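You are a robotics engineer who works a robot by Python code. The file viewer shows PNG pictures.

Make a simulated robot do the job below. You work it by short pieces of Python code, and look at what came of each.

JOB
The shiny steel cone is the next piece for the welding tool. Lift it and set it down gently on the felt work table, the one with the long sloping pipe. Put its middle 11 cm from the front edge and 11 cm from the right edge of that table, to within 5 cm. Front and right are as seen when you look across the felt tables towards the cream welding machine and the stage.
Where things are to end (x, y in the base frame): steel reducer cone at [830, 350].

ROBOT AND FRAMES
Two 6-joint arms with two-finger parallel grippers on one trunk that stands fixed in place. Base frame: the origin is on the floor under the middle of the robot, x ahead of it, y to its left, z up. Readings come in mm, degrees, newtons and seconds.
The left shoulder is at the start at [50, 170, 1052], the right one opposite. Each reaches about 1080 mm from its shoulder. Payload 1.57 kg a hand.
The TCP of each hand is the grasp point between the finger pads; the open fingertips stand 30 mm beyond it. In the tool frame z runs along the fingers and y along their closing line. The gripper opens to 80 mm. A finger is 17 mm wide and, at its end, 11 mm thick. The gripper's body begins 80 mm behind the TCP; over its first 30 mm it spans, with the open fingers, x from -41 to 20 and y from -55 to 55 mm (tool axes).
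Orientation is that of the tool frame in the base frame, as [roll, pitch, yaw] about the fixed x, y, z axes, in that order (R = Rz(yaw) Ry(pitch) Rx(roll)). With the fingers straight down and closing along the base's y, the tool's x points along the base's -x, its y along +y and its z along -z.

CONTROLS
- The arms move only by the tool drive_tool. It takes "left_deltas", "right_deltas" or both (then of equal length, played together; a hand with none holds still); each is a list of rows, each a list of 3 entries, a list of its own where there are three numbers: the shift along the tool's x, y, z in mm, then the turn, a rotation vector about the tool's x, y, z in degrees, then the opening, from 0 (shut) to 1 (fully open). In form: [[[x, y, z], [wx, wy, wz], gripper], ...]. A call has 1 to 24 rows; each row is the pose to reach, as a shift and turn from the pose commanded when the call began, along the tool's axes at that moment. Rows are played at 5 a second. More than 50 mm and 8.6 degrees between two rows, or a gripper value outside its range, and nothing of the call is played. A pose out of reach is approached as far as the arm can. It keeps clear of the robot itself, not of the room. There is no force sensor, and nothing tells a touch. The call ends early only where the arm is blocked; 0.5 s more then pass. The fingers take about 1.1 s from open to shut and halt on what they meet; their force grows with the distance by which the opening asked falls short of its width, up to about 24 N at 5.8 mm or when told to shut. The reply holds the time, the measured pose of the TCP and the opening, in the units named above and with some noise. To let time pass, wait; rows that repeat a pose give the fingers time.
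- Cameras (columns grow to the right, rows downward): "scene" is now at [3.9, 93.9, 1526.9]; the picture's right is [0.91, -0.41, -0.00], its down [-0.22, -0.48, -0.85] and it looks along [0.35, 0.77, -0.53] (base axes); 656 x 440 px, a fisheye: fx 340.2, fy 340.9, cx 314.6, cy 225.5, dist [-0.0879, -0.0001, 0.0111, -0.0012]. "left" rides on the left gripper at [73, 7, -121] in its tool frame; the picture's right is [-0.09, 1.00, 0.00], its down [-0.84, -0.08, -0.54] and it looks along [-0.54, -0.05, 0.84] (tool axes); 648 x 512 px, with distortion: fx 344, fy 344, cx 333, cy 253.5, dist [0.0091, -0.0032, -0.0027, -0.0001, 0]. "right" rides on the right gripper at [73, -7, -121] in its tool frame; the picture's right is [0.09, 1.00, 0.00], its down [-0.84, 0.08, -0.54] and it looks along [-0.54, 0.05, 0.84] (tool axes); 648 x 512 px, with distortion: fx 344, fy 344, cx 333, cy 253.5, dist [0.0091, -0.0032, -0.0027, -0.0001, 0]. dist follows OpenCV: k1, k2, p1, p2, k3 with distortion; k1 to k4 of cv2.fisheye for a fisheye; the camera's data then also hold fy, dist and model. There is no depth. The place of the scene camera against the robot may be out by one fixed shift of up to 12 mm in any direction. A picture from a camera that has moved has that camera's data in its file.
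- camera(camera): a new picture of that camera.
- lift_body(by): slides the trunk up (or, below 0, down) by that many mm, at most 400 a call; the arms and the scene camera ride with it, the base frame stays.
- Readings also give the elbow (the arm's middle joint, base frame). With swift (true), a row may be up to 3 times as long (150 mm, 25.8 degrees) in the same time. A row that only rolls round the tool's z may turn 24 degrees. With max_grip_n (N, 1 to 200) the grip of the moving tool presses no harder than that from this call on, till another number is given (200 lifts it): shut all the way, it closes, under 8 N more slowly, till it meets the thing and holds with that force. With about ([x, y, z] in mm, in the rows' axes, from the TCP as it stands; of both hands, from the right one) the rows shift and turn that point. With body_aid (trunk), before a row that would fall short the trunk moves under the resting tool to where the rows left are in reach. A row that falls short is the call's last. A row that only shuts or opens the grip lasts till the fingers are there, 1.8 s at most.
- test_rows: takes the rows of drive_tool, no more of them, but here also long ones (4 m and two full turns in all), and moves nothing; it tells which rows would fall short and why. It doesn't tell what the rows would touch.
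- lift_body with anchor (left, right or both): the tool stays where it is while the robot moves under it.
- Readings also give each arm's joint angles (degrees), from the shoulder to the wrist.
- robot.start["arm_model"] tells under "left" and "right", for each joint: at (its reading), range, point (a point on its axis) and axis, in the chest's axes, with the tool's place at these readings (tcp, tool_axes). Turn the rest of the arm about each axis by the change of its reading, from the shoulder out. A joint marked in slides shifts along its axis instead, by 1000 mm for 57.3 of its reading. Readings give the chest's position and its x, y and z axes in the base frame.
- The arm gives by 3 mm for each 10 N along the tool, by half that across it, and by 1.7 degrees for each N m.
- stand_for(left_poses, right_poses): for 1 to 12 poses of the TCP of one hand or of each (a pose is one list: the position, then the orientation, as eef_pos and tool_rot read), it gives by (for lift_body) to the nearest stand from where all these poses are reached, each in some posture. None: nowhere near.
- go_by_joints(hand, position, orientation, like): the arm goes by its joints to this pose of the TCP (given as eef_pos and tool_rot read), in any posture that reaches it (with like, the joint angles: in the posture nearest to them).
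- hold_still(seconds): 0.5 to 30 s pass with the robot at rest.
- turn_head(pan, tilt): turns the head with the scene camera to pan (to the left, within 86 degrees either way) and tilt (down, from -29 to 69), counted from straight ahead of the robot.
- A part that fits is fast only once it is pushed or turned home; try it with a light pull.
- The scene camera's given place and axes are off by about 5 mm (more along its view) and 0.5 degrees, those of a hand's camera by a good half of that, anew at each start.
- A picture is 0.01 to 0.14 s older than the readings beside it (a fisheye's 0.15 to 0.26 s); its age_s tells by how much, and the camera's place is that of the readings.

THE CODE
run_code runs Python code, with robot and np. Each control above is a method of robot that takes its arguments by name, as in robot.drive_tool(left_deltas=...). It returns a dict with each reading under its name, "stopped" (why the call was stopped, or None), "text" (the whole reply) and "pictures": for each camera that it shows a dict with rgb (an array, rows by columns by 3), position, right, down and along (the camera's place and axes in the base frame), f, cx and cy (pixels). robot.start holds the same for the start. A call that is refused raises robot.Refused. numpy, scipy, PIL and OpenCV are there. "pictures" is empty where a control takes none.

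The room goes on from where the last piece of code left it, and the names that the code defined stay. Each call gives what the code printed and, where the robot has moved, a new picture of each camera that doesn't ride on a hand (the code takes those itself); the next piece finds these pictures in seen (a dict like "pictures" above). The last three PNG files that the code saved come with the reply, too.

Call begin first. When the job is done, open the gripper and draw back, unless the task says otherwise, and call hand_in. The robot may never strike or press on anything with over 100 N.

Request:
begin()

```text
The code runs in /workdir/runs/start0.
time: 0.0
left_eef_pos: [792.9, 169.3, 830.0]
left_tool_rot: [179.9, -0.1, 180.0]
left_finger_gap: 80.1
left_joint angles: [0.0, 0.0, 8.9, 10.7, 0.0, -90.0, 0.0]
left_elbow: [693.5, 169.7, 1052.2]
right_eef_pos: [753.7, 48.2, 830.8]
right_tool_rot: [179.9, 0.0, -180.0]
right_finger_gap: 79.8
right_joint angles: [-17.2, 0.0, 8.6, 10.6, 0.0, -90.0, 17.2]
right_elbow: [655.2, 19.3, 1049.7]
trunk travel left (down, up): [-557.0, 413.0]
chest position: [1.3, 0.4, 1050.8]
chest axes: [[1.0, 0.0, -0.0009], [0.0, 1.0, -0.0003], [0.0009, 0.0003, 1.0]]
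head pan, tilt: [65.5, 32.0]
at 0 s; pictures: scene
```

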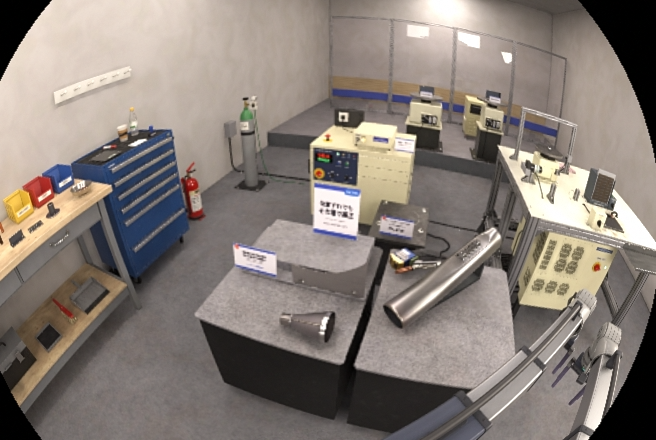

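```python
import json
from PIL import Image
s=robot.start
for k,v in s.items():
    if k not in('pictures','text'): print(k,v)
for k,v in s['pictures'].items():
    print(k,{a:b for a,b in v.items() if a!='rgb'})
im=Image.fromarray(s['pictures']['scene']['rgb'])
im.resize((1312,880),Image.LANCZOS).save('s0.png')
```

```text
stopped None
time 0.0
left_eef_pos [792.9, 169.3, 830.0]
left_tool_rot [179.9, -0.1, 180.0]
left_finger_gap 80.1
left_joint angles [0.0, 0.0, 8.9, 10.7, 0.0, -90.0, 0.0]
left_elbow [693.5, 169.7, 1052.2]
right_eef_pos [753.7, 48.2, 830.8]
right_tool_rot [179.9, 0.0, -180.0]
right_finger_gap 79.8
right_joint angles [-17.2, 0.0, 8.6, 10.6, 0.0, -90.0, 17.2]
right_elbow [655.2, 19.3, 1049.7]
trunk travel left (down, up) [-557.0, 413.0]
chest position [1.3, 0.4, 1050.8]
chest axes [[1.0, 0.0, -0.0009], [0.0, 1.0, -0.0003], [0.0009, 0.0003, 1.0]]
head pan, tilt [65.5, 32.0]
arm_model {'left': {'at': [0.0, 0.0, 8.91, 10.72, 0.0, -90.0, 0.0], 'range': [[-107.0, 107.0], [0.0, 0.0], [0.0, 14.0], [0.0, 14.0], [-164.0, 164.0], [-115.0, 115.0], [-172.0, 172.0]], 'point': [[49.2, 169.7, -109.2], [49.1, 169.7, 0.8], [484.6, 169.7, 1.2], [691.7, 169.7, 1.3], [691.7, 169.7, 1.3], [791.7, 169.7, 1.4], [791.7, 169.7, -63.6]], 'axis': [[-0.0009, -0.0003, 1.0], [0.0, 0.0, 0.0], [1.0, 0.0, 0.0009], [1.0, 0.0, 0.0009], [-1.0, 0.0, -0.0009], [0.0, -1.0, -0.0004], [-0.0008, -0.0004, 1.0]], 'slides': [False, False, True, True, False, False, False], 'tcp': [791.8, 169.8, -218.6], 'tool_axes': [[-1.0, 0.0, -0.0008], [0.0, 1.0, 0.0004], [0.0008, 0.0004, -1.0]]}, 'right': {'at': [-17.22, 0.0, 8.59, 10.63, 0.0, -90.0, 17.22], 'range': [[-107.0, 107.0], [0.0, 0.0], [0.0, 14.0], [0.0, 14.0], [-164.0, 164.0], [-115.0, 115.0], [-172.0, 172.0]], 'point': [[49.2, -170.3, -109.3], [49.1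, -170.3, 0.7], [459.7, -43.0, 1.1], [656.0, 17.8, 1.3], [656.0, 17.8, 1.3], [751.5, 47.4, 1.3], [751.6, 47.4, -63.7]], 'axis': [[0.0009, 0.0003, -1.0], [0.0, 0.0, 0.0], [0.9552, 0.2961, 0.0009], [0.9552, 0.2961, 0.0009], [0.9552, 0.2961, 0.0009], [0.2961, -0.9552, 0.0], [0.0009, 0.0002, -1.0]], 'slides': [False, False, True, True, False, False, False], 'tcp': [751.7, 47.5, -218.7], 'tool_axes': [[-1.0, -0.0001, -0.0009], [-0.0001, 1.0, 0.0002], [0.0009, 0.0002, -1.0]]}}
scene {'position': array([   3.9,   93.9, 1526.9]), 'right': array([ 9.099e-01, -4.147e-01, -7.000e-04]), 'down': array([-0.2207, -0.4829, -0.8474]), 'along': array([ 0.3511,  0.7712, -0.5309]), 'f': 340.2, 'cx': 314.6, 'cy': 225.5, 'fy': 340.9, 'dist': array([-0.0879, -0.0001,  0.0111, -0.0012]), 'model': 'fisheye', 'age_s': 0.193}
right {'position': array([679.3,  40.4, 953.7]), 'right': array([-0.0928,  0.9956, -0.0018]), 'down': array([0.8379, 0.079 , 0.5402]), 'along': array([ 0.538 ,  0.0486, -0.8416]), 'f': 344.0, 'cx': 333.0, 'cy': 253.5, 'fy': 344.0, 'dist': array([ 0.0091, -0.0032, -0.0027, -0.0001,  0.    ]), 'model': 'radial', 'age_s': 0.027}
left {'position': array([719.5, 176.6, 952.1]), 'right': array([0.0923, 0.9958, 0.0019]), 'down': array([ 0.8375, -0.0787,  0.5406]), 'along': array([ 0.5385, -0.0484, -0.8413]), 'f': 344.0, 'cx': 333.0, 'cy': 253.5, 'fy': 344.0, 'dist': array([ 0.0091, -0.0032, -0.0027, -0.0001,  0.    ]), 'model': 'radial', 'age_s': 0.038}
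at 0 s; pictures: s0.png
```

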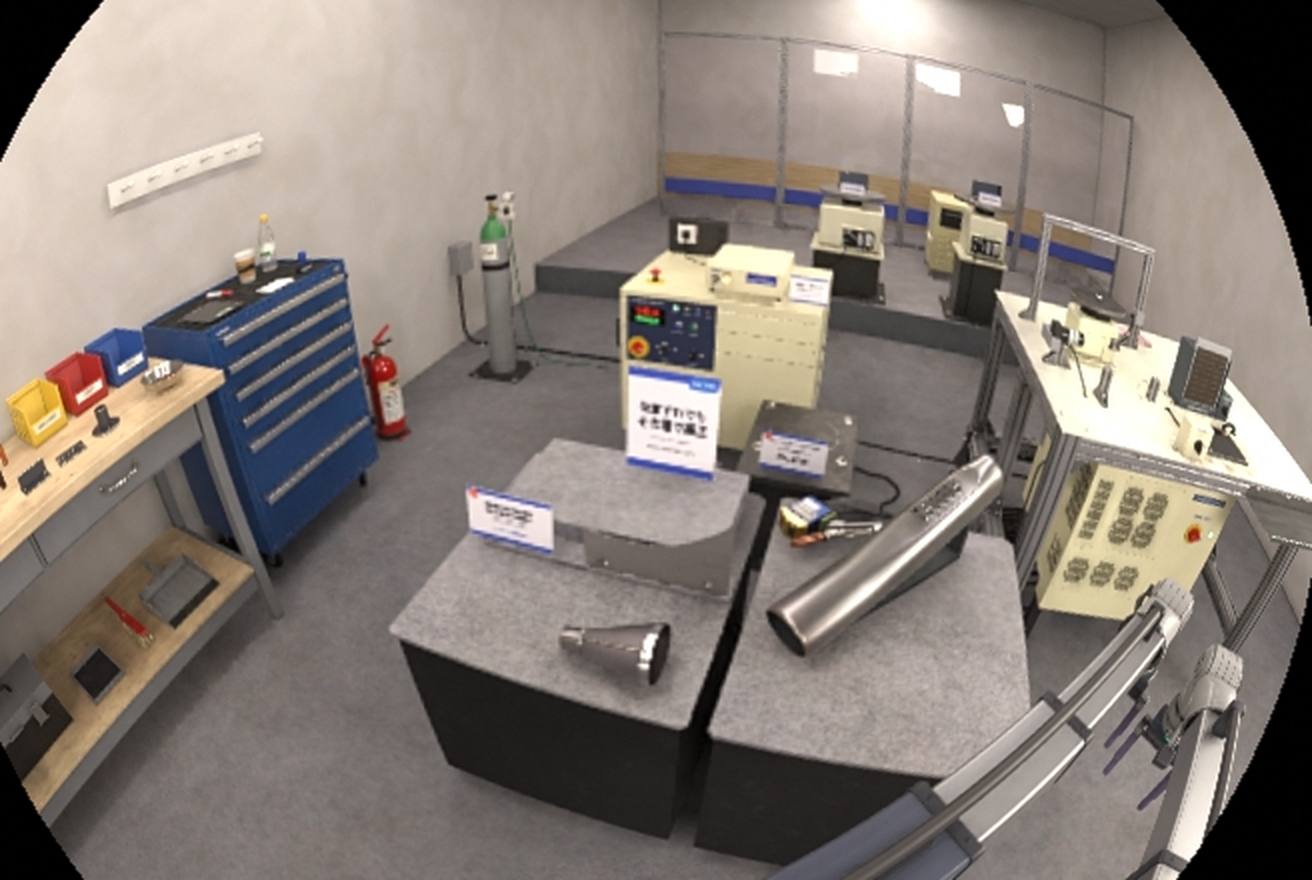

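```python
import cv2
from scipy.spatial.transform import Rotation as Rot
np.set_printoptions(precision=1,suppress=True)
def ray(p,u,v):
    K=np.array([[p['f'],0,p['cx']],[0,p.get('fy',p['f']),p['cy']],[0,0,1.]])
    pt=np.array([[[u,v]]],float)
    if p.get('model')=='fisheye': n=cv2.fisheye.undistortPoints(pt,K,np.array(p['dist'],float))[0,0]
    else: n=cv2.undistortPoints(pt,K,np.array(p['dist'],float))[0,0]
    d=np.array(p['right'])*n[0]+np.array(p['down'])*n[1]+np.array(p['along'])
    return np.array(p['position'],float),d/np.linalg.norm(d)
def onz(p,u,v,z):
    o,d=ray(p,u,v); return o+d*(z-o[2])/d[2]
def proj(p,X):
    X=np.atleast_2d(np.array(X,float))-np.array(p['position'])
    C=np.stack([X@p['right'],X@p['down'],X@p['along']],1)
    K=np.array([[p['f'],0,p['cx']],[0,p.get('fy',p['f']),p['cy']],[0,0,1.]])
    if p.get('model')=='fisheye': r=cv2.fisheye.projectPoints(C[None],np.zeros(3),np.zeros(3),K,np.array(p['dist'],float))[0]
    else: r=cv2.projectPoints(C,np.zeros(3),np.zeros(3),K,np.array(p['dist'],float))[0]
    return r.reshape(-1,2)
def tri(obs):
    A=np.zeros((3,3));b=np.zeros(3);rs=[]
    for p,u,v in obs:
        o,d=ray(p,u,v);M=np.eye(3)-np.outer(d,d);A+=M;b+=M@o;rs.append((o,M))
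    X=np.linalg.solve(A,b)
    return X,[round(float(np.linalg.norm(M@(X-o))),1) for o,M in rs]
def save(p,name,sc=2,box=None):
    im=Image.fromarray(p['rgb'])
    if box: im=im.crop(box)
    im.resize((int(im.width*sc),int(im.height*sc)),Image.LANCZOS).save(name)
def cam(c): return robot.camera(camera=c)['pictures'][c]
S0=s['pictures']['scene']
for z in (600,700,750):
    print(z,[onz(S0,u/2,v/2,z) for u,v in [(392,630),(685,728),(710,735),(1010,540),(615,650)]])
r=robot.turn_head(pan=40,tilt=45)
print(r['text'])
S1=cam('scene'); save(S1,'s1.png')
L0=cam('left'); save(L0,'l0.png',1.5)
```

```text
600 [array([ -65.5, 1041.7,  600. ]), array([347.6, 630.3, 600. ]), array([377.2, 598.8, 600. ]), array([1285.8,  690.3,  600. ]), array([315.2, 839.9, 600. ])]
700 [array([-58. , 939.4, 700. ]), array([310.6, 572.4, 700. ]), array([337. , 544.4, 700. ]), array([1147.5,  626. ,  700. ]), array([281.6, 759.4, 700. ])]
750 [array([-54.3, 888.3, 750. ]), array([292. , 543.5, 750. ]), array([316.8, 517.1, 750. ]), array([1078.3,  593.8,  750. ]), array([264.8, 719.2, 750. ])]
time: 1.3
left_eef_pos: [792.9, 169.5, 830.0]
left_tool_rot: [179.9, -0.1, 180.0]
left_finger_gap: 80.1
left_joint angles: [0.0, 0.0, 8.9, 10.7, 0.0, -90.1, 0.0]
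left_elbow: [693.5, 169.7, 1052.2]
right_eef_pos: [753.8, 48.2, 830.8]
right_tool_rot: [179.9, -0.1, -180.0]
right_finger_gap: 79.8
right_joint angles: [-17.2, 0.0, 8.6, 10.6, 0.0, -90.1, 17.2]
right_elbow: [655.2, 19.3, 1049.7]
trunk travel left (down, up): [-557.0, 413.0]
chest position: [1.3, 0.4, 1050.8]
chest axes: [[1.0, 0.0, -0.0009], [0.0, 1.0, -0.0003], [0.0009, 0.0003, 1.0]]
head pan, tilt: [40.0, 45.0]
at 1 s; pictures: scene, s1.png, l0.png
```

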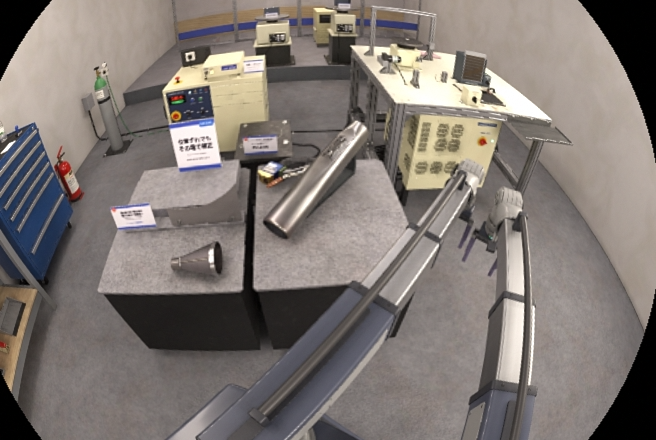

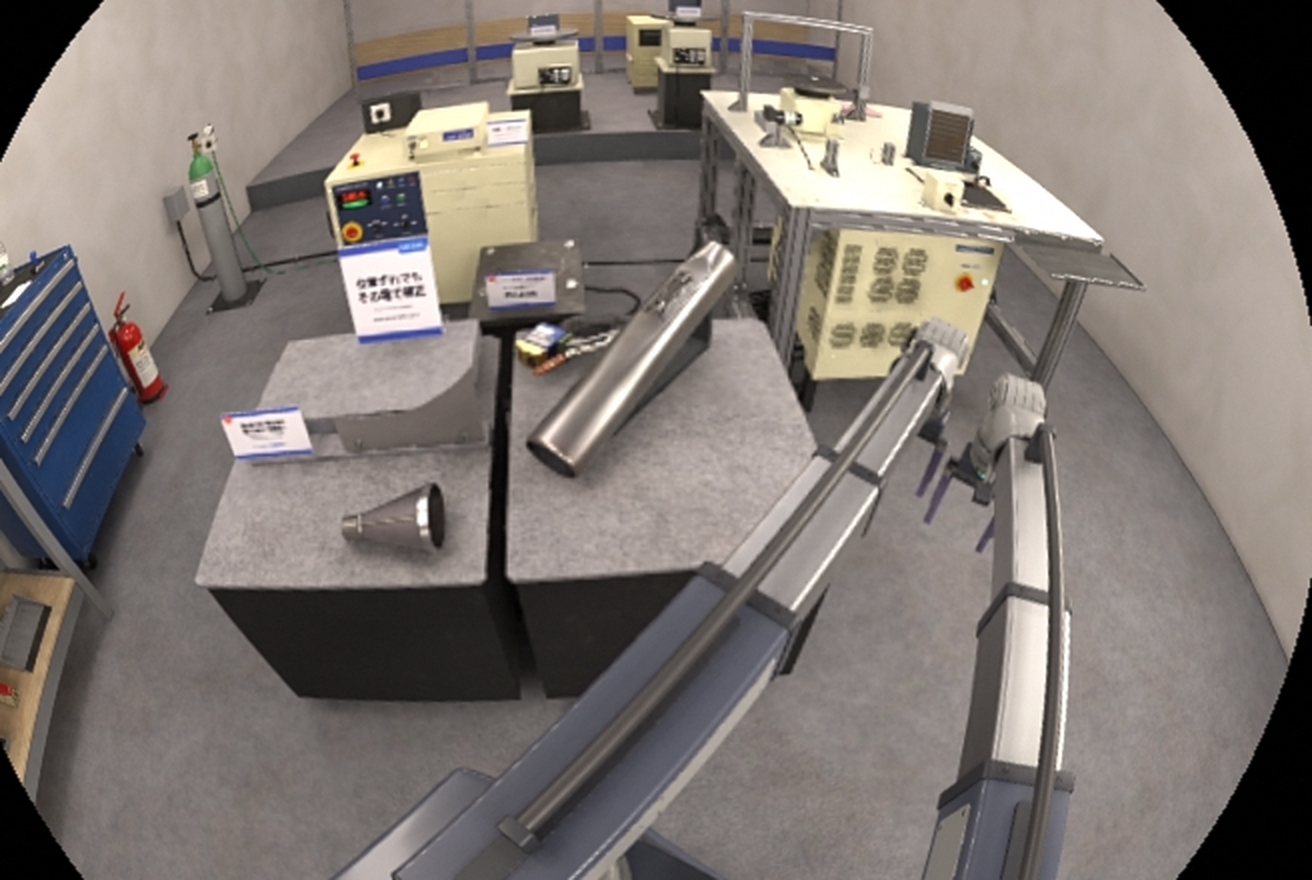

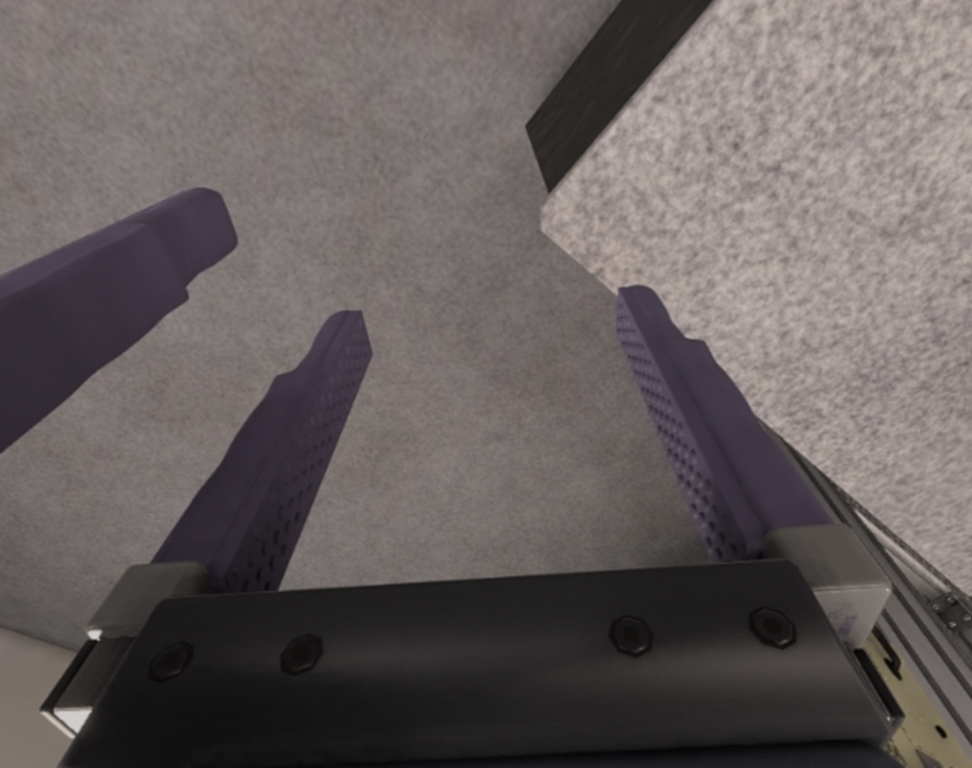

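```python
r=robot.lift_body(by=300)
print(r['text'])
S2=cam('scene'); save(S2,'s2.png')
L1=cam('left'); save(L1,'l1.png',1.5)
print(S2['position'],S1['position'])
```

```text
time: 5.2
left_eef_pos: [792.6, 170.0, 1130.3]
left_tool_rot: [179.9, -0.1, 180.0]
left_finger_gap: 80.1
left_joint angles: [0.0, 0.0, 8.9, 10.7, 0.0, -90.1, 0.0]
left_elbow: [691.4, 170.7, 1351.9]
right_eef_pos: [753.3, 47.5, 1131.1]
right_tool_rot: [179.9, -0.1, -180.0]
right_finger_gap: 79.8
right_joint angles: [-17.2, 0.0, 8.6, 10.6, 0.0, -90.1, 17.2]
right_elbow: [656.3, 16.4, 1352.5]
trunk travel left (down, up): [-857.0, 113.0]
chest position: [1.5, 0.8, 1351.2]
chest axes: [[1.0, 0.0, -0.0009], [0.0, 1.0, -0.0003], [0.0009, 0.0003, 1.0]]
head pan, tilt: [40.0, 45.0]
[  32.4   59.9 1804.6] [  32.    59.8 1504.7]
at 5 s; pictures: scene, s2.png, l1.png
```

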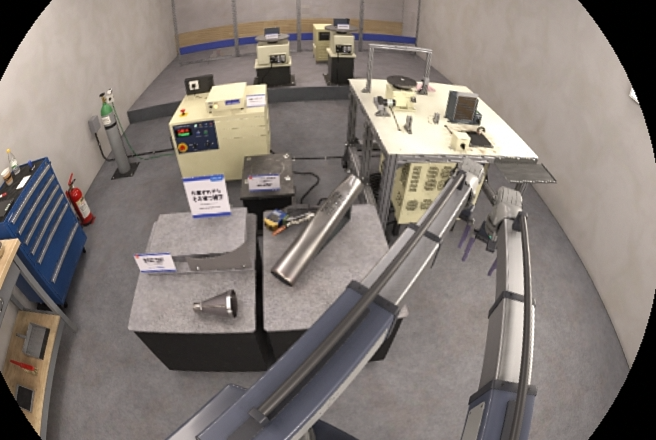

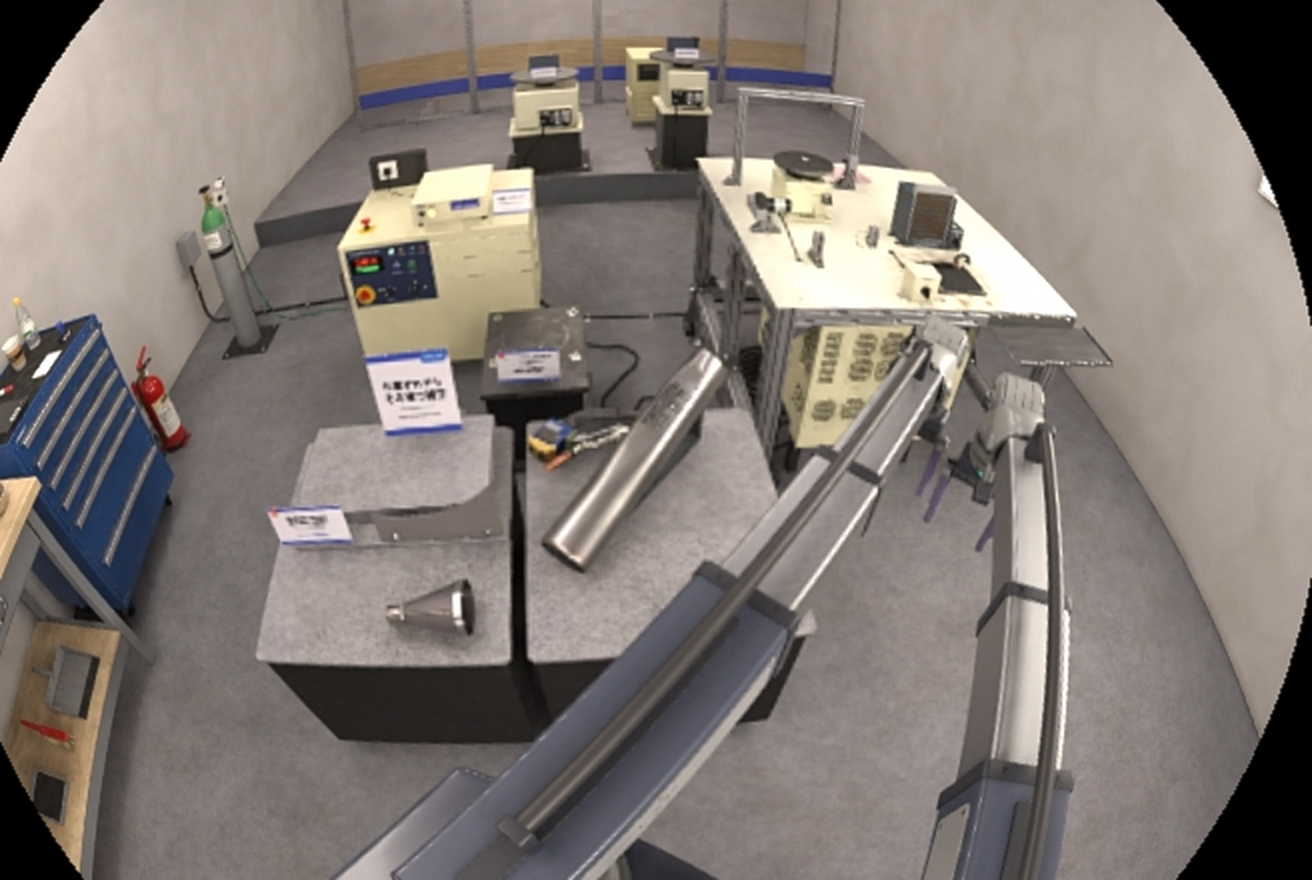

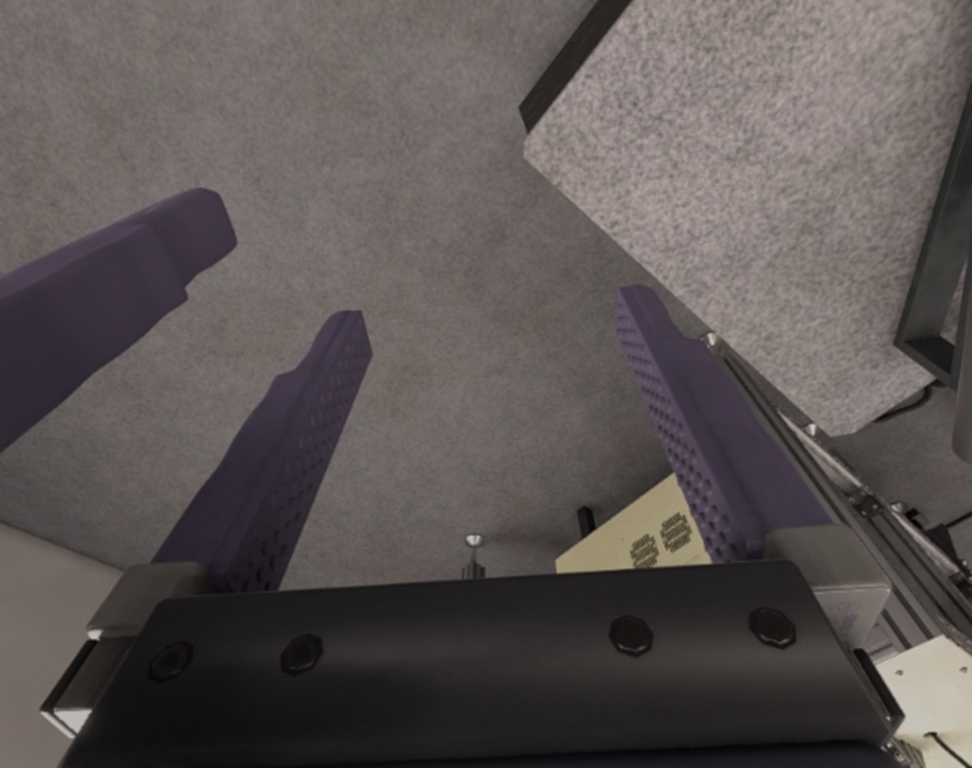

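```python
def T2(a,b): return tri([(S1,a[0]/2,a[1]/2),(S2,b[0]/2,b[1]/2)])
for n,a,b in [('LT FL',(197,582),(257,657)),('LT FR',(486,582),(510,663)),('RT FL',(508,578),(529,660)),('RT BR',(765,321),(748,409)),('cone small',(343,528),(388,615)),('cone big',(436,516),(468,607)),('pipe top',(715,243),(705,349)),('pipe low',(550,455),(563,555)),('sign top',(427,238),(447,349)),('small sign',(222,412),(268,508))]:
    print(n,T2(a,b))
print(tri([(L0,541/1.5,220/1.5),(L1,524/1.5,150/1.5),(S2,816/2,630/2)]))
print(tri([(L1,838/1.5,436/1.5),(S2,748/2,409/2),(S1,765/2,321/2)]))
```

```text
LT FL (array([ -74.5, 1081.6,  564.8]), [0.5, 0.5])
LT FR (array([354.4, 647.2, 568.4]), [1.6, 1.6])
RT FL (array([383.5, 620.2, 575.8]), [0.7, 0.7])
RT BR (array([1324.3,  705.4,  562.9]), [5.3, 5.3])
cone small (array([235.6, 906.4, 607.9]), [0.6, 0.6])
cone big (array([372.6, 786.3, 616.3]), [0.5, 0.5])
pipe top (array([1190.5,  784.9,  807.2]), [1.8, 1.8])
pipe low (array([589.7, 711.7, 648. ]), [0.7, 0.7])
sign top (array([ 721.5, 1201.5,  882.5]), [0.1, 0.1])
small sign (array([ 171. , 1281.1,  725.4]), [2.0, 2.0])
(array([830.8, 199.2, 555.1]), [1.5, 2.7, 3.3])
(array([1341.6,  713.1,  547.7]), [2.4, 6.3, 4.9])
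at 5 s; pictures: none, as the robot has not moved
```

```python
st={'r':r}
def pose(h,r=None):
    r=r or st['r']
    return np.array(r[h+'_eef_pos'],float),Rot.from_euler('xyz',r[h+'_tool_rot'],degrees=True)
def show(r):
    st['r']=r
    print('t',r['time'],'stop',r['stopped'])
    for h in('left','right'): print(h,r[h+'_eef_pos'],r[h+'_tool_rot'],r[h+'_finger_gap'],r[h+'_joint angles'])
    print('chest',r['chest position'])
def Rdown(ydir):  # fingers down, tool y pointing along azimuth ydir
    return Rot.from_euler('xyz',[180,0,ydir+90],degrees=True)
def rows_for(h,poses,g):
    p0,R0=pose(h)
    gs=g if hasattr(g,'__len__') else [g]*len(poses)
    return [[R0.inv().apply(np.array(p)-p0).tolist(),(R0.inv()*R).as_rotvec(degrees=True).tolist(),float(gg)] for (p,R),gg in zip(poses,gs)]
def line(h,p1,R1=None,n=None,ease=True):
    p0,R0=pose(h); p1=np.array(p1,float); R1=R1 if R1 is not None else R0
    rv=(R0.inv()*R1).as_rotvec()
    if n is None: n=int(max(2,np.ceil(max(np.linalg.norm(p1-p0)/25,np.degrees(np.linalg.norm(rv))/5))))
    ts=np.arange(1,n+1)/n
    if ease: ts=0.5-0.5*np.cos(np.pi*ts)
    return [(p0+(p1-p0)*t,R0*Rot.from_rotvec(rv*t)) for t in ts]
SH=np.array([50.,170.])
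def arc(p1,y0,y1,n=24,ease=True):
    p0,R0=pose('left'); p1=np.array(p1,float)
    a=p0[:2]-SH;b=p1[:2]-SH
    r0,r1=np.linalg.norm(a),np.linalg.norm(b);t0,t1=np.arctan2(a[1],a[0]),np.arctan2(b[1],b[0])
    ts=np.arange(1,n+1)/n
    if ease: ts=0.5-0.5*np.cos(np.pi*ts)
    return [(np.array([*(SH+(r0+(r1-r0)*t)*np.array([np.cos(t0+(t1-t0)*t),np.sin(t0+(t1-t0)*t)])),p0[2]+(p1[2]-p0[2])*t]),Rdown(y0+(y1-y0)*t)) for t in ts]
def go(h,poses,g,**k):
    r=robot.drive_tool(**{h+'_deltas':rows_for(h,poses,g)},**k); show(r); return r
print(Rdown(90).as_matrix())
go('right',line('right',[650,-250,1131],n=14),1)
P=arc([305,846,1130.3],90,49,ease=False)
print(robot.test_rows(left_deltas=rows_for('left',P,1))['text'])
print(robot.test_rows(left_deltas=[[[0,0,d],[0,0,0],1] for d in (10,20,30,40,50,60,80,100)])['text'])
```

```text
[[-1.  0.  0.]
 [ 0.  1.  0.]
 [ 0.  0. -1.]]
t 8.2 stop None
left [792.5, 169.5, 1130.5] [179.9, -0.1, 180.0] 80.1 [0.0, 0.0, 8.9, 10.7, 0.0, -90.1, 0.0]
right [663.7, -205.3, 1130.8] [179.9, -0.1, -180.0] 79.8 [3.3, 0.0, 5.2, 7.1, 0.0, -90.1, -3.3]
chest [1.3, 0.4, 1351.2]
every row is in reach
left hand would fall short: row 1, 2, 3, 4, 5, 6, 7, 8 (row 1: the arm can't take that pose from this posture; short by 10.0 mm and 0.0 degrees; the last pose is in reach with the trunk moved by -100.0 mm; with body_aid the robot looks for a place from which the rows are in reach)
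at 8 s; pictures: scene
```

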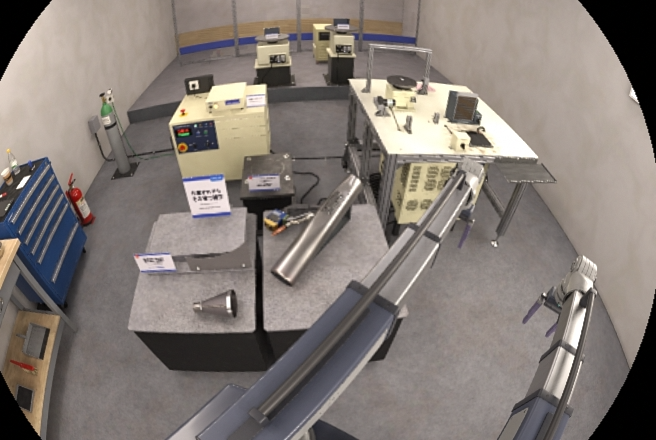

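```python
print(st['r']['text'])
r=robot.hold_still(seconds=0.5); show(r)
```

```text
time: 8.2
left_eef_pos: [792.5, 169.5, 1130.5]
left_tool_rot: [179.9, -0.1, 180.0]
left_finger_gap: 80.1
left_joint angles: [0.0, 0.0, 8.9, 10.7, 0.0, -90.1, 0.0]
left_elbow: [693.8, 169.1, 1351.7]
right_eef_pos: [663.7, -205.3, 1130.8]
right_tool_rot: [179.9, -0.1, -180.0]
right_finger_gap: 79.8
right_joint angles: [3.3, 0.0, 5.2, 7.1, 0.0, -90.1, -3.3]
right_elbow: [563.5, -196.4, 1353.0]
right hand out of reach, approached as far as the arm can: row 11 (row 11: the arm can't take that pose from this posture; short by 13.0 mm and 0.0 degrees)
right joints allow a turn about the tool's z of: [170.0, -160.0]
trunk travel left (down, up): [-857.0, 113.0]
chest position: [1.3, 0.4, 1351.2]
chest axes: [[1.0, -0.0001, -0.0008], [0.0001, 1.0, 0.0], [0.0008, 0.0, 1.0]]
head pan, tilt: [40.0, 45.0]
t 8.7 stop None
left [792.5, 169.5, 1130.5] [179.9, -0.1, 180.0] 80.1 [0.0, 0.0, 8.9, 10.7, 0.0, -90.1, 0.0]
right [663.7, -205.2, 1130.8] [179.9, -0.1, -180.0] 79.8 [3.3, 0.0, 5.2, 7.1, 0.0, -90.0, -3.3]
chest [1.3, 0.3, 1351.2]
at 9 s; pictures: scene
```

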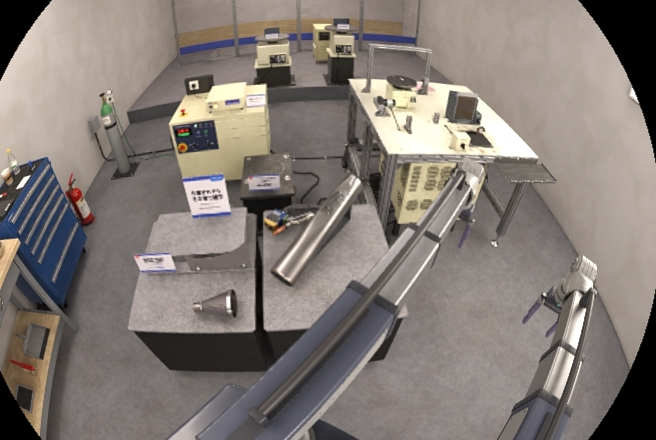

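```python
def show(r):
    st['r']=r
    print('t',r['time'],'stop',r['stopped'])
    for h in('left','right'): print(h,r[h+'_eef_pos'],r[h+'_tool_rot'],r[h+'_finger_gap'],r[h+'_joint angles'])
    print('chest',r['chest position'])
    for l in r['text'].split('\n'):
        if not l.startswith(('time','left_','right_','trunk travel','chest','head pan')): print('  !',l)
P=arc([305,846,1130.3],90,49,ease=False)
go('left',P,1)
L2=cam('left'); save(L2,'l2.png',1.5)
```

```text
t 10.5 stop None
left [790.4, 232.0, 1130.2] [-179.7, 0.2, 177.1] 80.1 [4.9, 0.0, 8.9, 10.7, 0.4, -89.9, -7.7]
right [662.9, -205.1, 1130.6] [179.9, -0.1, -180.0] 79.8 [3.3, 0.0, 5.2, 7.0, 0.0, -90.0, -3.3]
chest [1.3, 0.5, 1351.2]
  ! left hand out of reach, approached as far as the arm can: row 2 (row 2: the arm can't take that pose from this posture; short by 12.0 mm and 1.0 degrees)
  ! left joints allow a turn about the tool's z of: [160.0, -180.0]
at 10 s; pictures: scene, l2.png
```

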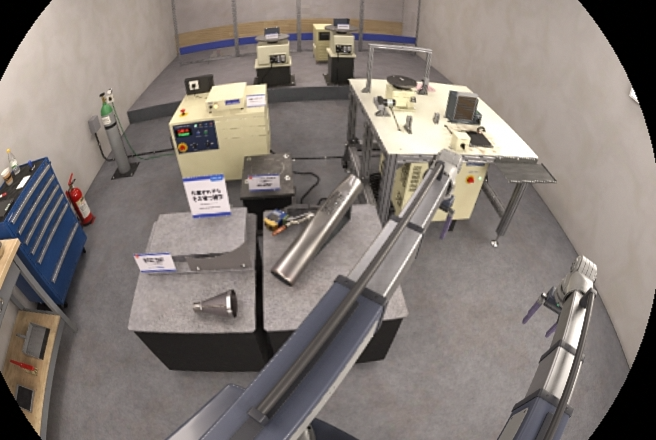

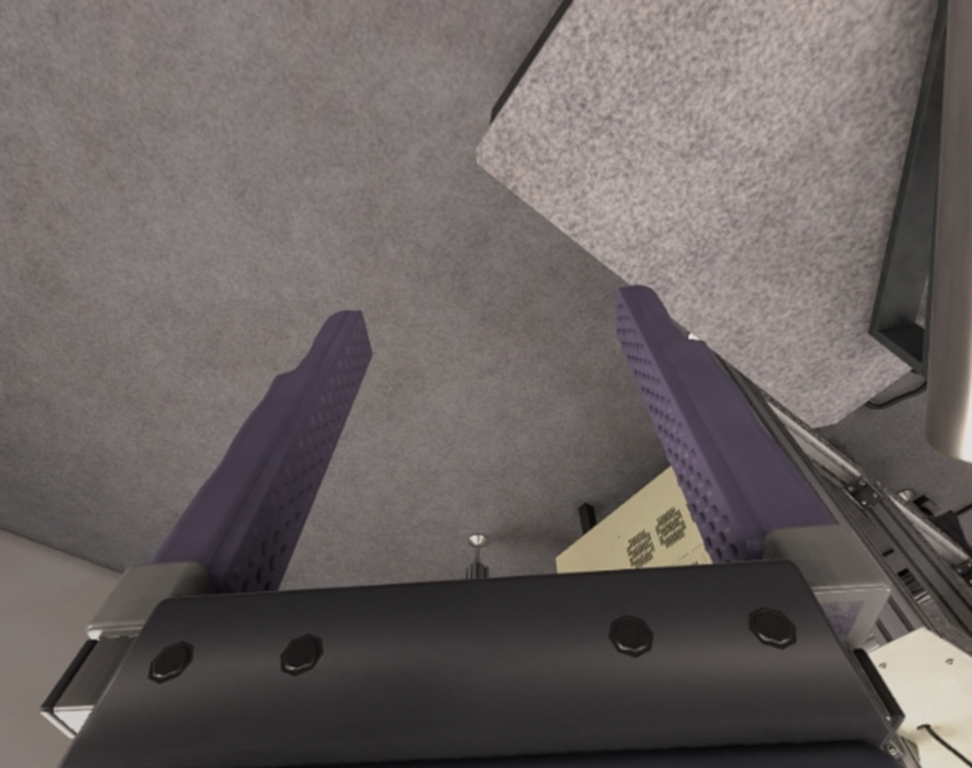

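```python
p0,R0=pose('left')
def ydir():
    y=pose('left')[1].as_matrix()[:,1]; return np.degrees(np.arctan2(y[1],y[0]))
def pol(r,a,z): return np.array([50+r*np.cos(np.radians(a)),170+r*np.sin(np.radians(a)),z])
go('left',arc(pol(740,28,p0[2]),ydir(),75),1)
L3=cam('left'); save(L3,'l3.png',1.5)
```

```text
t 15.5 stop None
left [700.7, 518.0, 1131.1] [179.7, -0.3, 165.2] 80.1 [28.0, 0.0, 8.9, 10.5, -0.5, -89.9, -42.8]
right [662.8, -204.7, 1130.8] [179.9, -0.1, -180.0] 79.8 [3.3, 0.0, 5.2, 7.0, 0.0, -90.0, -3.3]
chest [1.1, 1.0, 1351.2]
  ! left joints allow a turn about the tool's z of: [130.0, -210.0]
at 16 s; pictures: scene, l3.png
```

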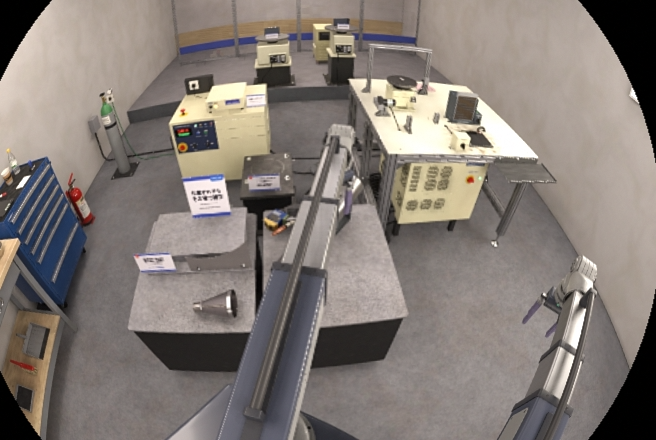

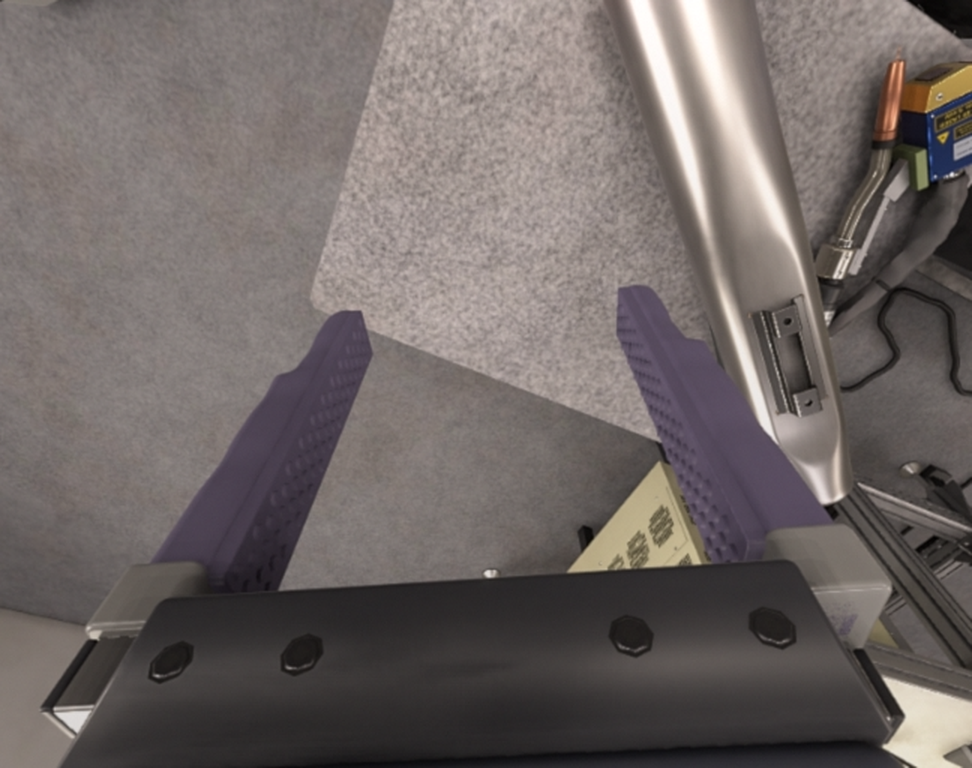

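```python
go('left',arc(pol(740,50,1131),ydir(),62),1)
L4=cam('left'); save(L4,'l4.png',1.5)
go('left',arc([305,846,1131],ydir(),49),1)
L5=cam('left'); save(L5,'l5.png',1.5)
```

```text
t 20.7 stop None
left [526.5, 738.4, 1130.5] [-179.6, 0.3, 152.0] 80.1 [50.2, 0.0, 9.0, 10.5, 0.4, -90.2, -78.2]
right [662.4, -204.9, 1131.3] [180.0, -0.1, -180.0] 79.8 [3.3, 0.0, 5.2, 7.0, 0.0, -90.0, -3.3]
chest [-0.2, 0.6, 1351.0]
  ! left joints allow a turn about the tool's z of: [0.0, 0.0]
t 25.8 stop None
left [305.2, 845.4, 1129.0] [179.7, 0.1, 139.1] 80.1 [69.4, 0.0, 8.5, 9.9, 0.2, -89.7, -110.3]
right [662.1, -204.7, 1131.5] [180.0, -0.1, -180.0] 79.8 [3.3, 0.0, 5.2, 7.0, 0.0, -90.0, -3.3]
chest [-0.6, 0.8, 1351.0]
  ! left joints allow a turn about the tool's z of: [0.0, 0.0]
at 26 s; pictures: scene, l4.png, l5.png
```

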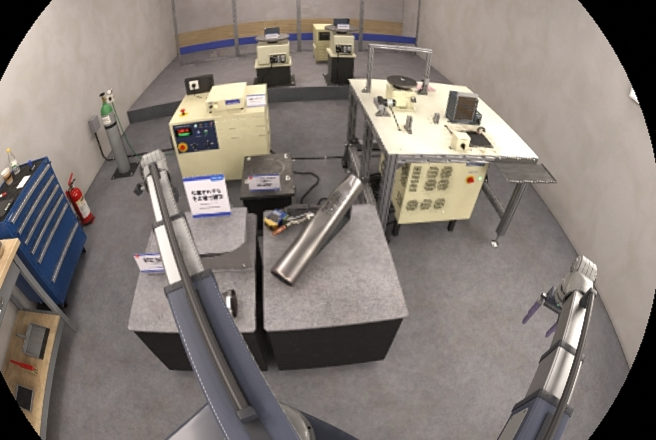

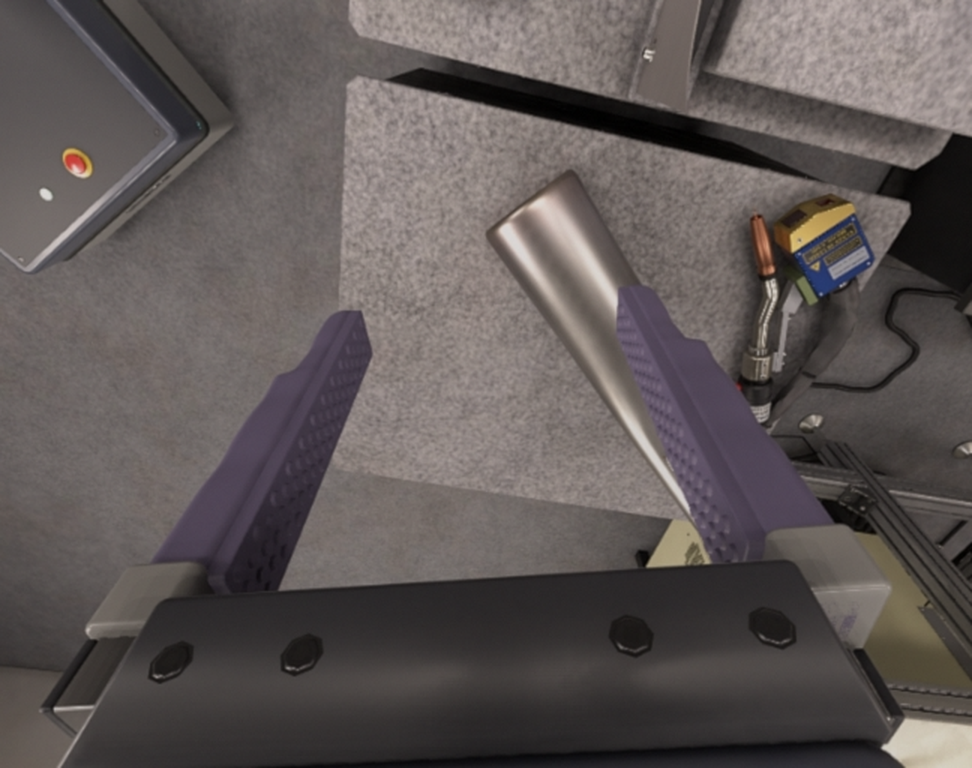

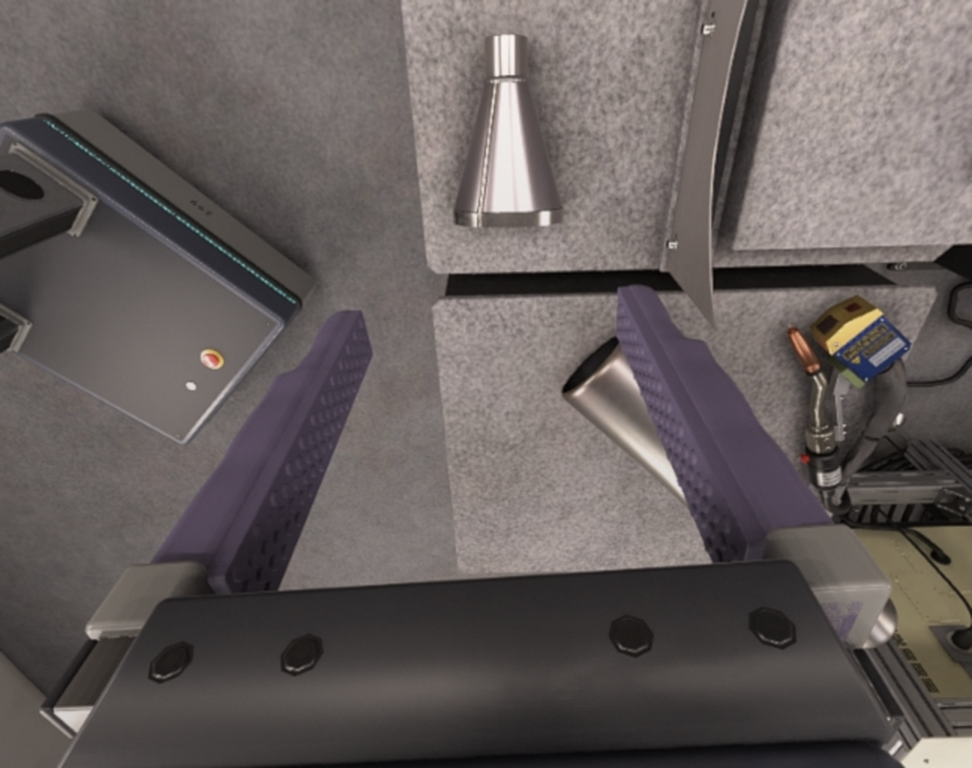

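```python
show(robot.lift_body(by=-280))
L6=cam('left'); save(L6,'l6.png',2)
save(L5,'l5c.png',5,(280,0,400,170))
```

```text
t 29.3 stop None
left [304.3, 847.0, 850.7] [179.7, 0.1, 139.1] 80.1 [69.4, 0.0, 8.5, 9.9, 0.1, -89.7, -110.3]
right [662.1, -203.6, 850.7] [180.0, -0.1, -180.0] 79.8 [3.2, 0.0, 5.1, 7.0, 0.0, -90.0, -3.2]
chest [0.2, 1.1, 1071.5]
at 29 s; pictures: scene, l6.png, l5c.png
```

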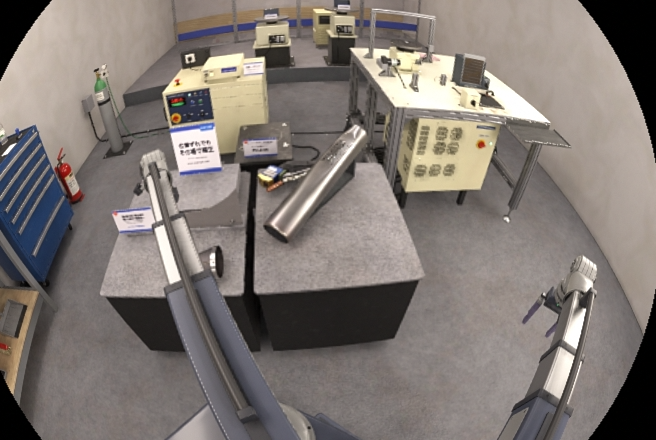

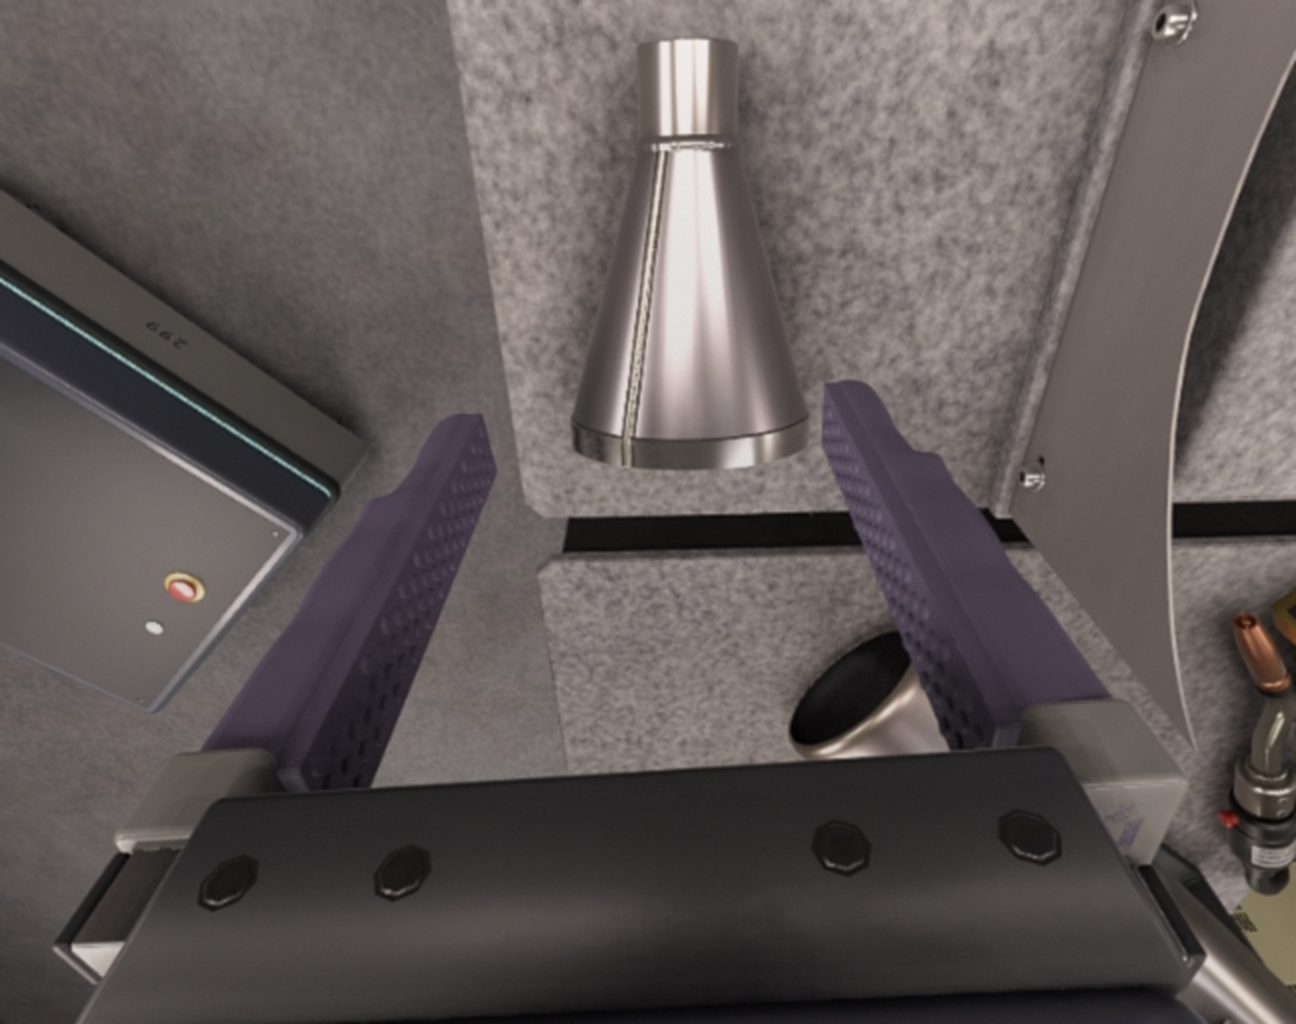

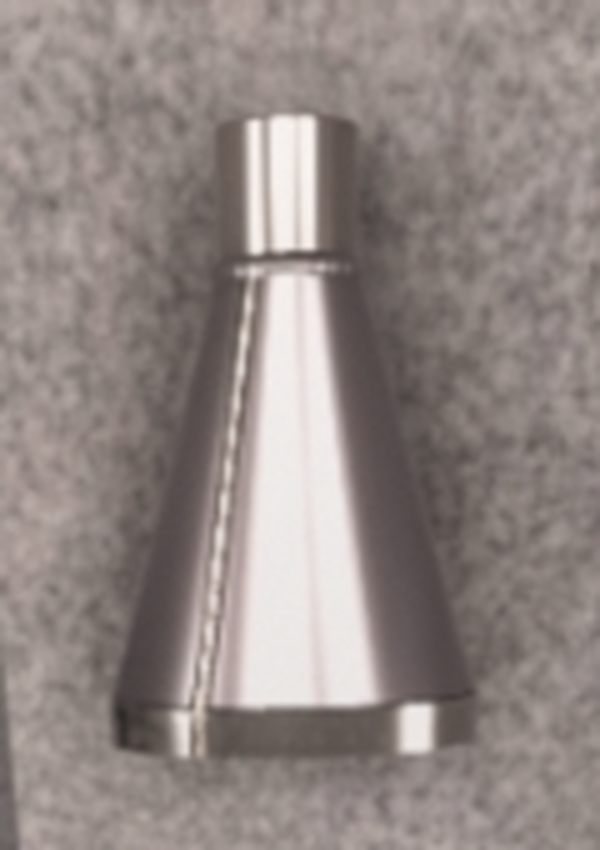

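```python
def c5(u,v): return (L5,280+(u+.5)/5-.5,(v+.5)/5-.5)
def c6(u,v): return (L6,(u+.5)/2-.5,(v+.5)/2-.5)
pts={}
for n,a,b in [('smallL',(217,124),(637,47)),('smallR',(358,122),(738,44)),('neckL',(220,268),(640,150)),('neckR',(357,266),(738,147)),('bigL',(114,705),(572,422)),('bigR',(477,697),(808,415)),('rimL',(114,745),(574,449)),('rimR',(477,738),(808,443)),('seam',(200,708),(628,437)),('seamrim',(198,756),(627,465)),('seamneck',(250,277),(662,152))]:
    pts[n],e=tri([c5(*a),c6(*b)]); print(n,pts[n],e)
for k in('small','neck','big','rim'): print(k,(pts[k+'L']+pts[k+'R'])/2,np.linalg.norm(pts[k+'L']-pts[k+'R']))
# table height by texture matching
def ortho(p,z,x0,x1,y0,y1,res=1.0):
    xs=np.arange(x0,x1,res);ys=np.arange(y0,y1,res);X,Y=np.meshgrid(xs,ys)
    uv=proj(p,np.stack([X.ravel(),Y.ravel(),np.full(X.size,z)],1)).astype(np.float32)
    return cv2.remap(p['rgb'],uv[:,0].reshape(X.shape),uv[:,1].reshape(X.shape),cv2.INTER_LINEAR)
def hp(a):
    a=a.astype(np.float32).mean(2); return cv2.GaussianBlur(a,(0,0),1.5)-cv2.GaussianBlur(a,(0,0),8)
def zfit(A,B,box,zs):
    out=[]
    for z in zs:
        a=hp(ortho(A,z,*box));b=hp(ortho(B,z,*box))
        m=cv2.matchTemplate(a,b[8:-8,8:-8],cv2.TM_CCOEFF_NORMED); i=np.unravel_index(m.argmax(),m.shape)
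        out.append((z,round(float(m.max()),2),int(i[1]-8),int(i[0]-8)))
    return out
print(zfit(L5,L6,(330,410,890,970),range(540,581,5)))
print(zfit(L1,L3,(780,900,300,420),range(540,581,5)))
print(zfit(L0,L1,(780,900,300,420),range(540,581,5)))
```

```text
smallL [239.3 893.8 518.6] [0.1, 0.1]
smallR [271.2 923.5 642.5] [0.0, 0.0]
neckL [267.8 868.8 638.3] [0.8, 0.8]
neckR [296.  898.5 653.7] [0.6, 0.6]
bigL [331.8 743.7 624.9] [0.4, 0.4]
bigR [423.6 835.7 624. ] [0.8, 0.8]
rimL [340.2 735.9 634.8] [1.0, 1.0]
rimR [431.  827.1 635.3] [0.6, 0.6]
seam [349.4 771.9 659.4] [0.8, 0.8]
seamrim [359.8 759.6 659.5] [0.8, 0.8]
seamneck [277.  872.6 612.1] [0.9, 0.9]
small [255.3 908.6 580.5] 131.38125372629565
neck [281.9 883.6 646. ] 43.73156354489821
big [377.7 789.7 624.5] 129.9735948230788
rim [385.6 781.5 635. ] 128.67929229164415
[(540, 0.94, -5, -3), (545, 0.95, -4, -3), (550, 0.95, -4, -3), (555, 0.96, -3, -2), (560, 0.97, -3, -2), (565, 0.99, -2, -2), (570, 0.98, -1, -2), (575, 0.98, -1, -2), (580, 0.98, 0, -1)]
[(540, 0.09, 6, 6), (545, 0.08, 2, 0), (550, 0.09, 3, -3), (555, 0.31, -2, 8), (560, 0.83, -1, 8), (565, 0.98, 0, 7), (570, 0.97, 0, 4), (575, 0.98, 1, 2), (580, 0.98, 2, -1)]
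[(540, 0.52, 4, 8), (545, 0.7, 4, 8), (550, 0.84, 3, 8), (555, 0.92, 3, 8), (560, 0.95, 2, 7), (565, 0.96, 2, 6), (570, 0.98, 1, 5), (575, 0.99, 0, 4), (580, 0.98, 0, 3)]
at 29 s; pictures: none, as the robot has not moved
```

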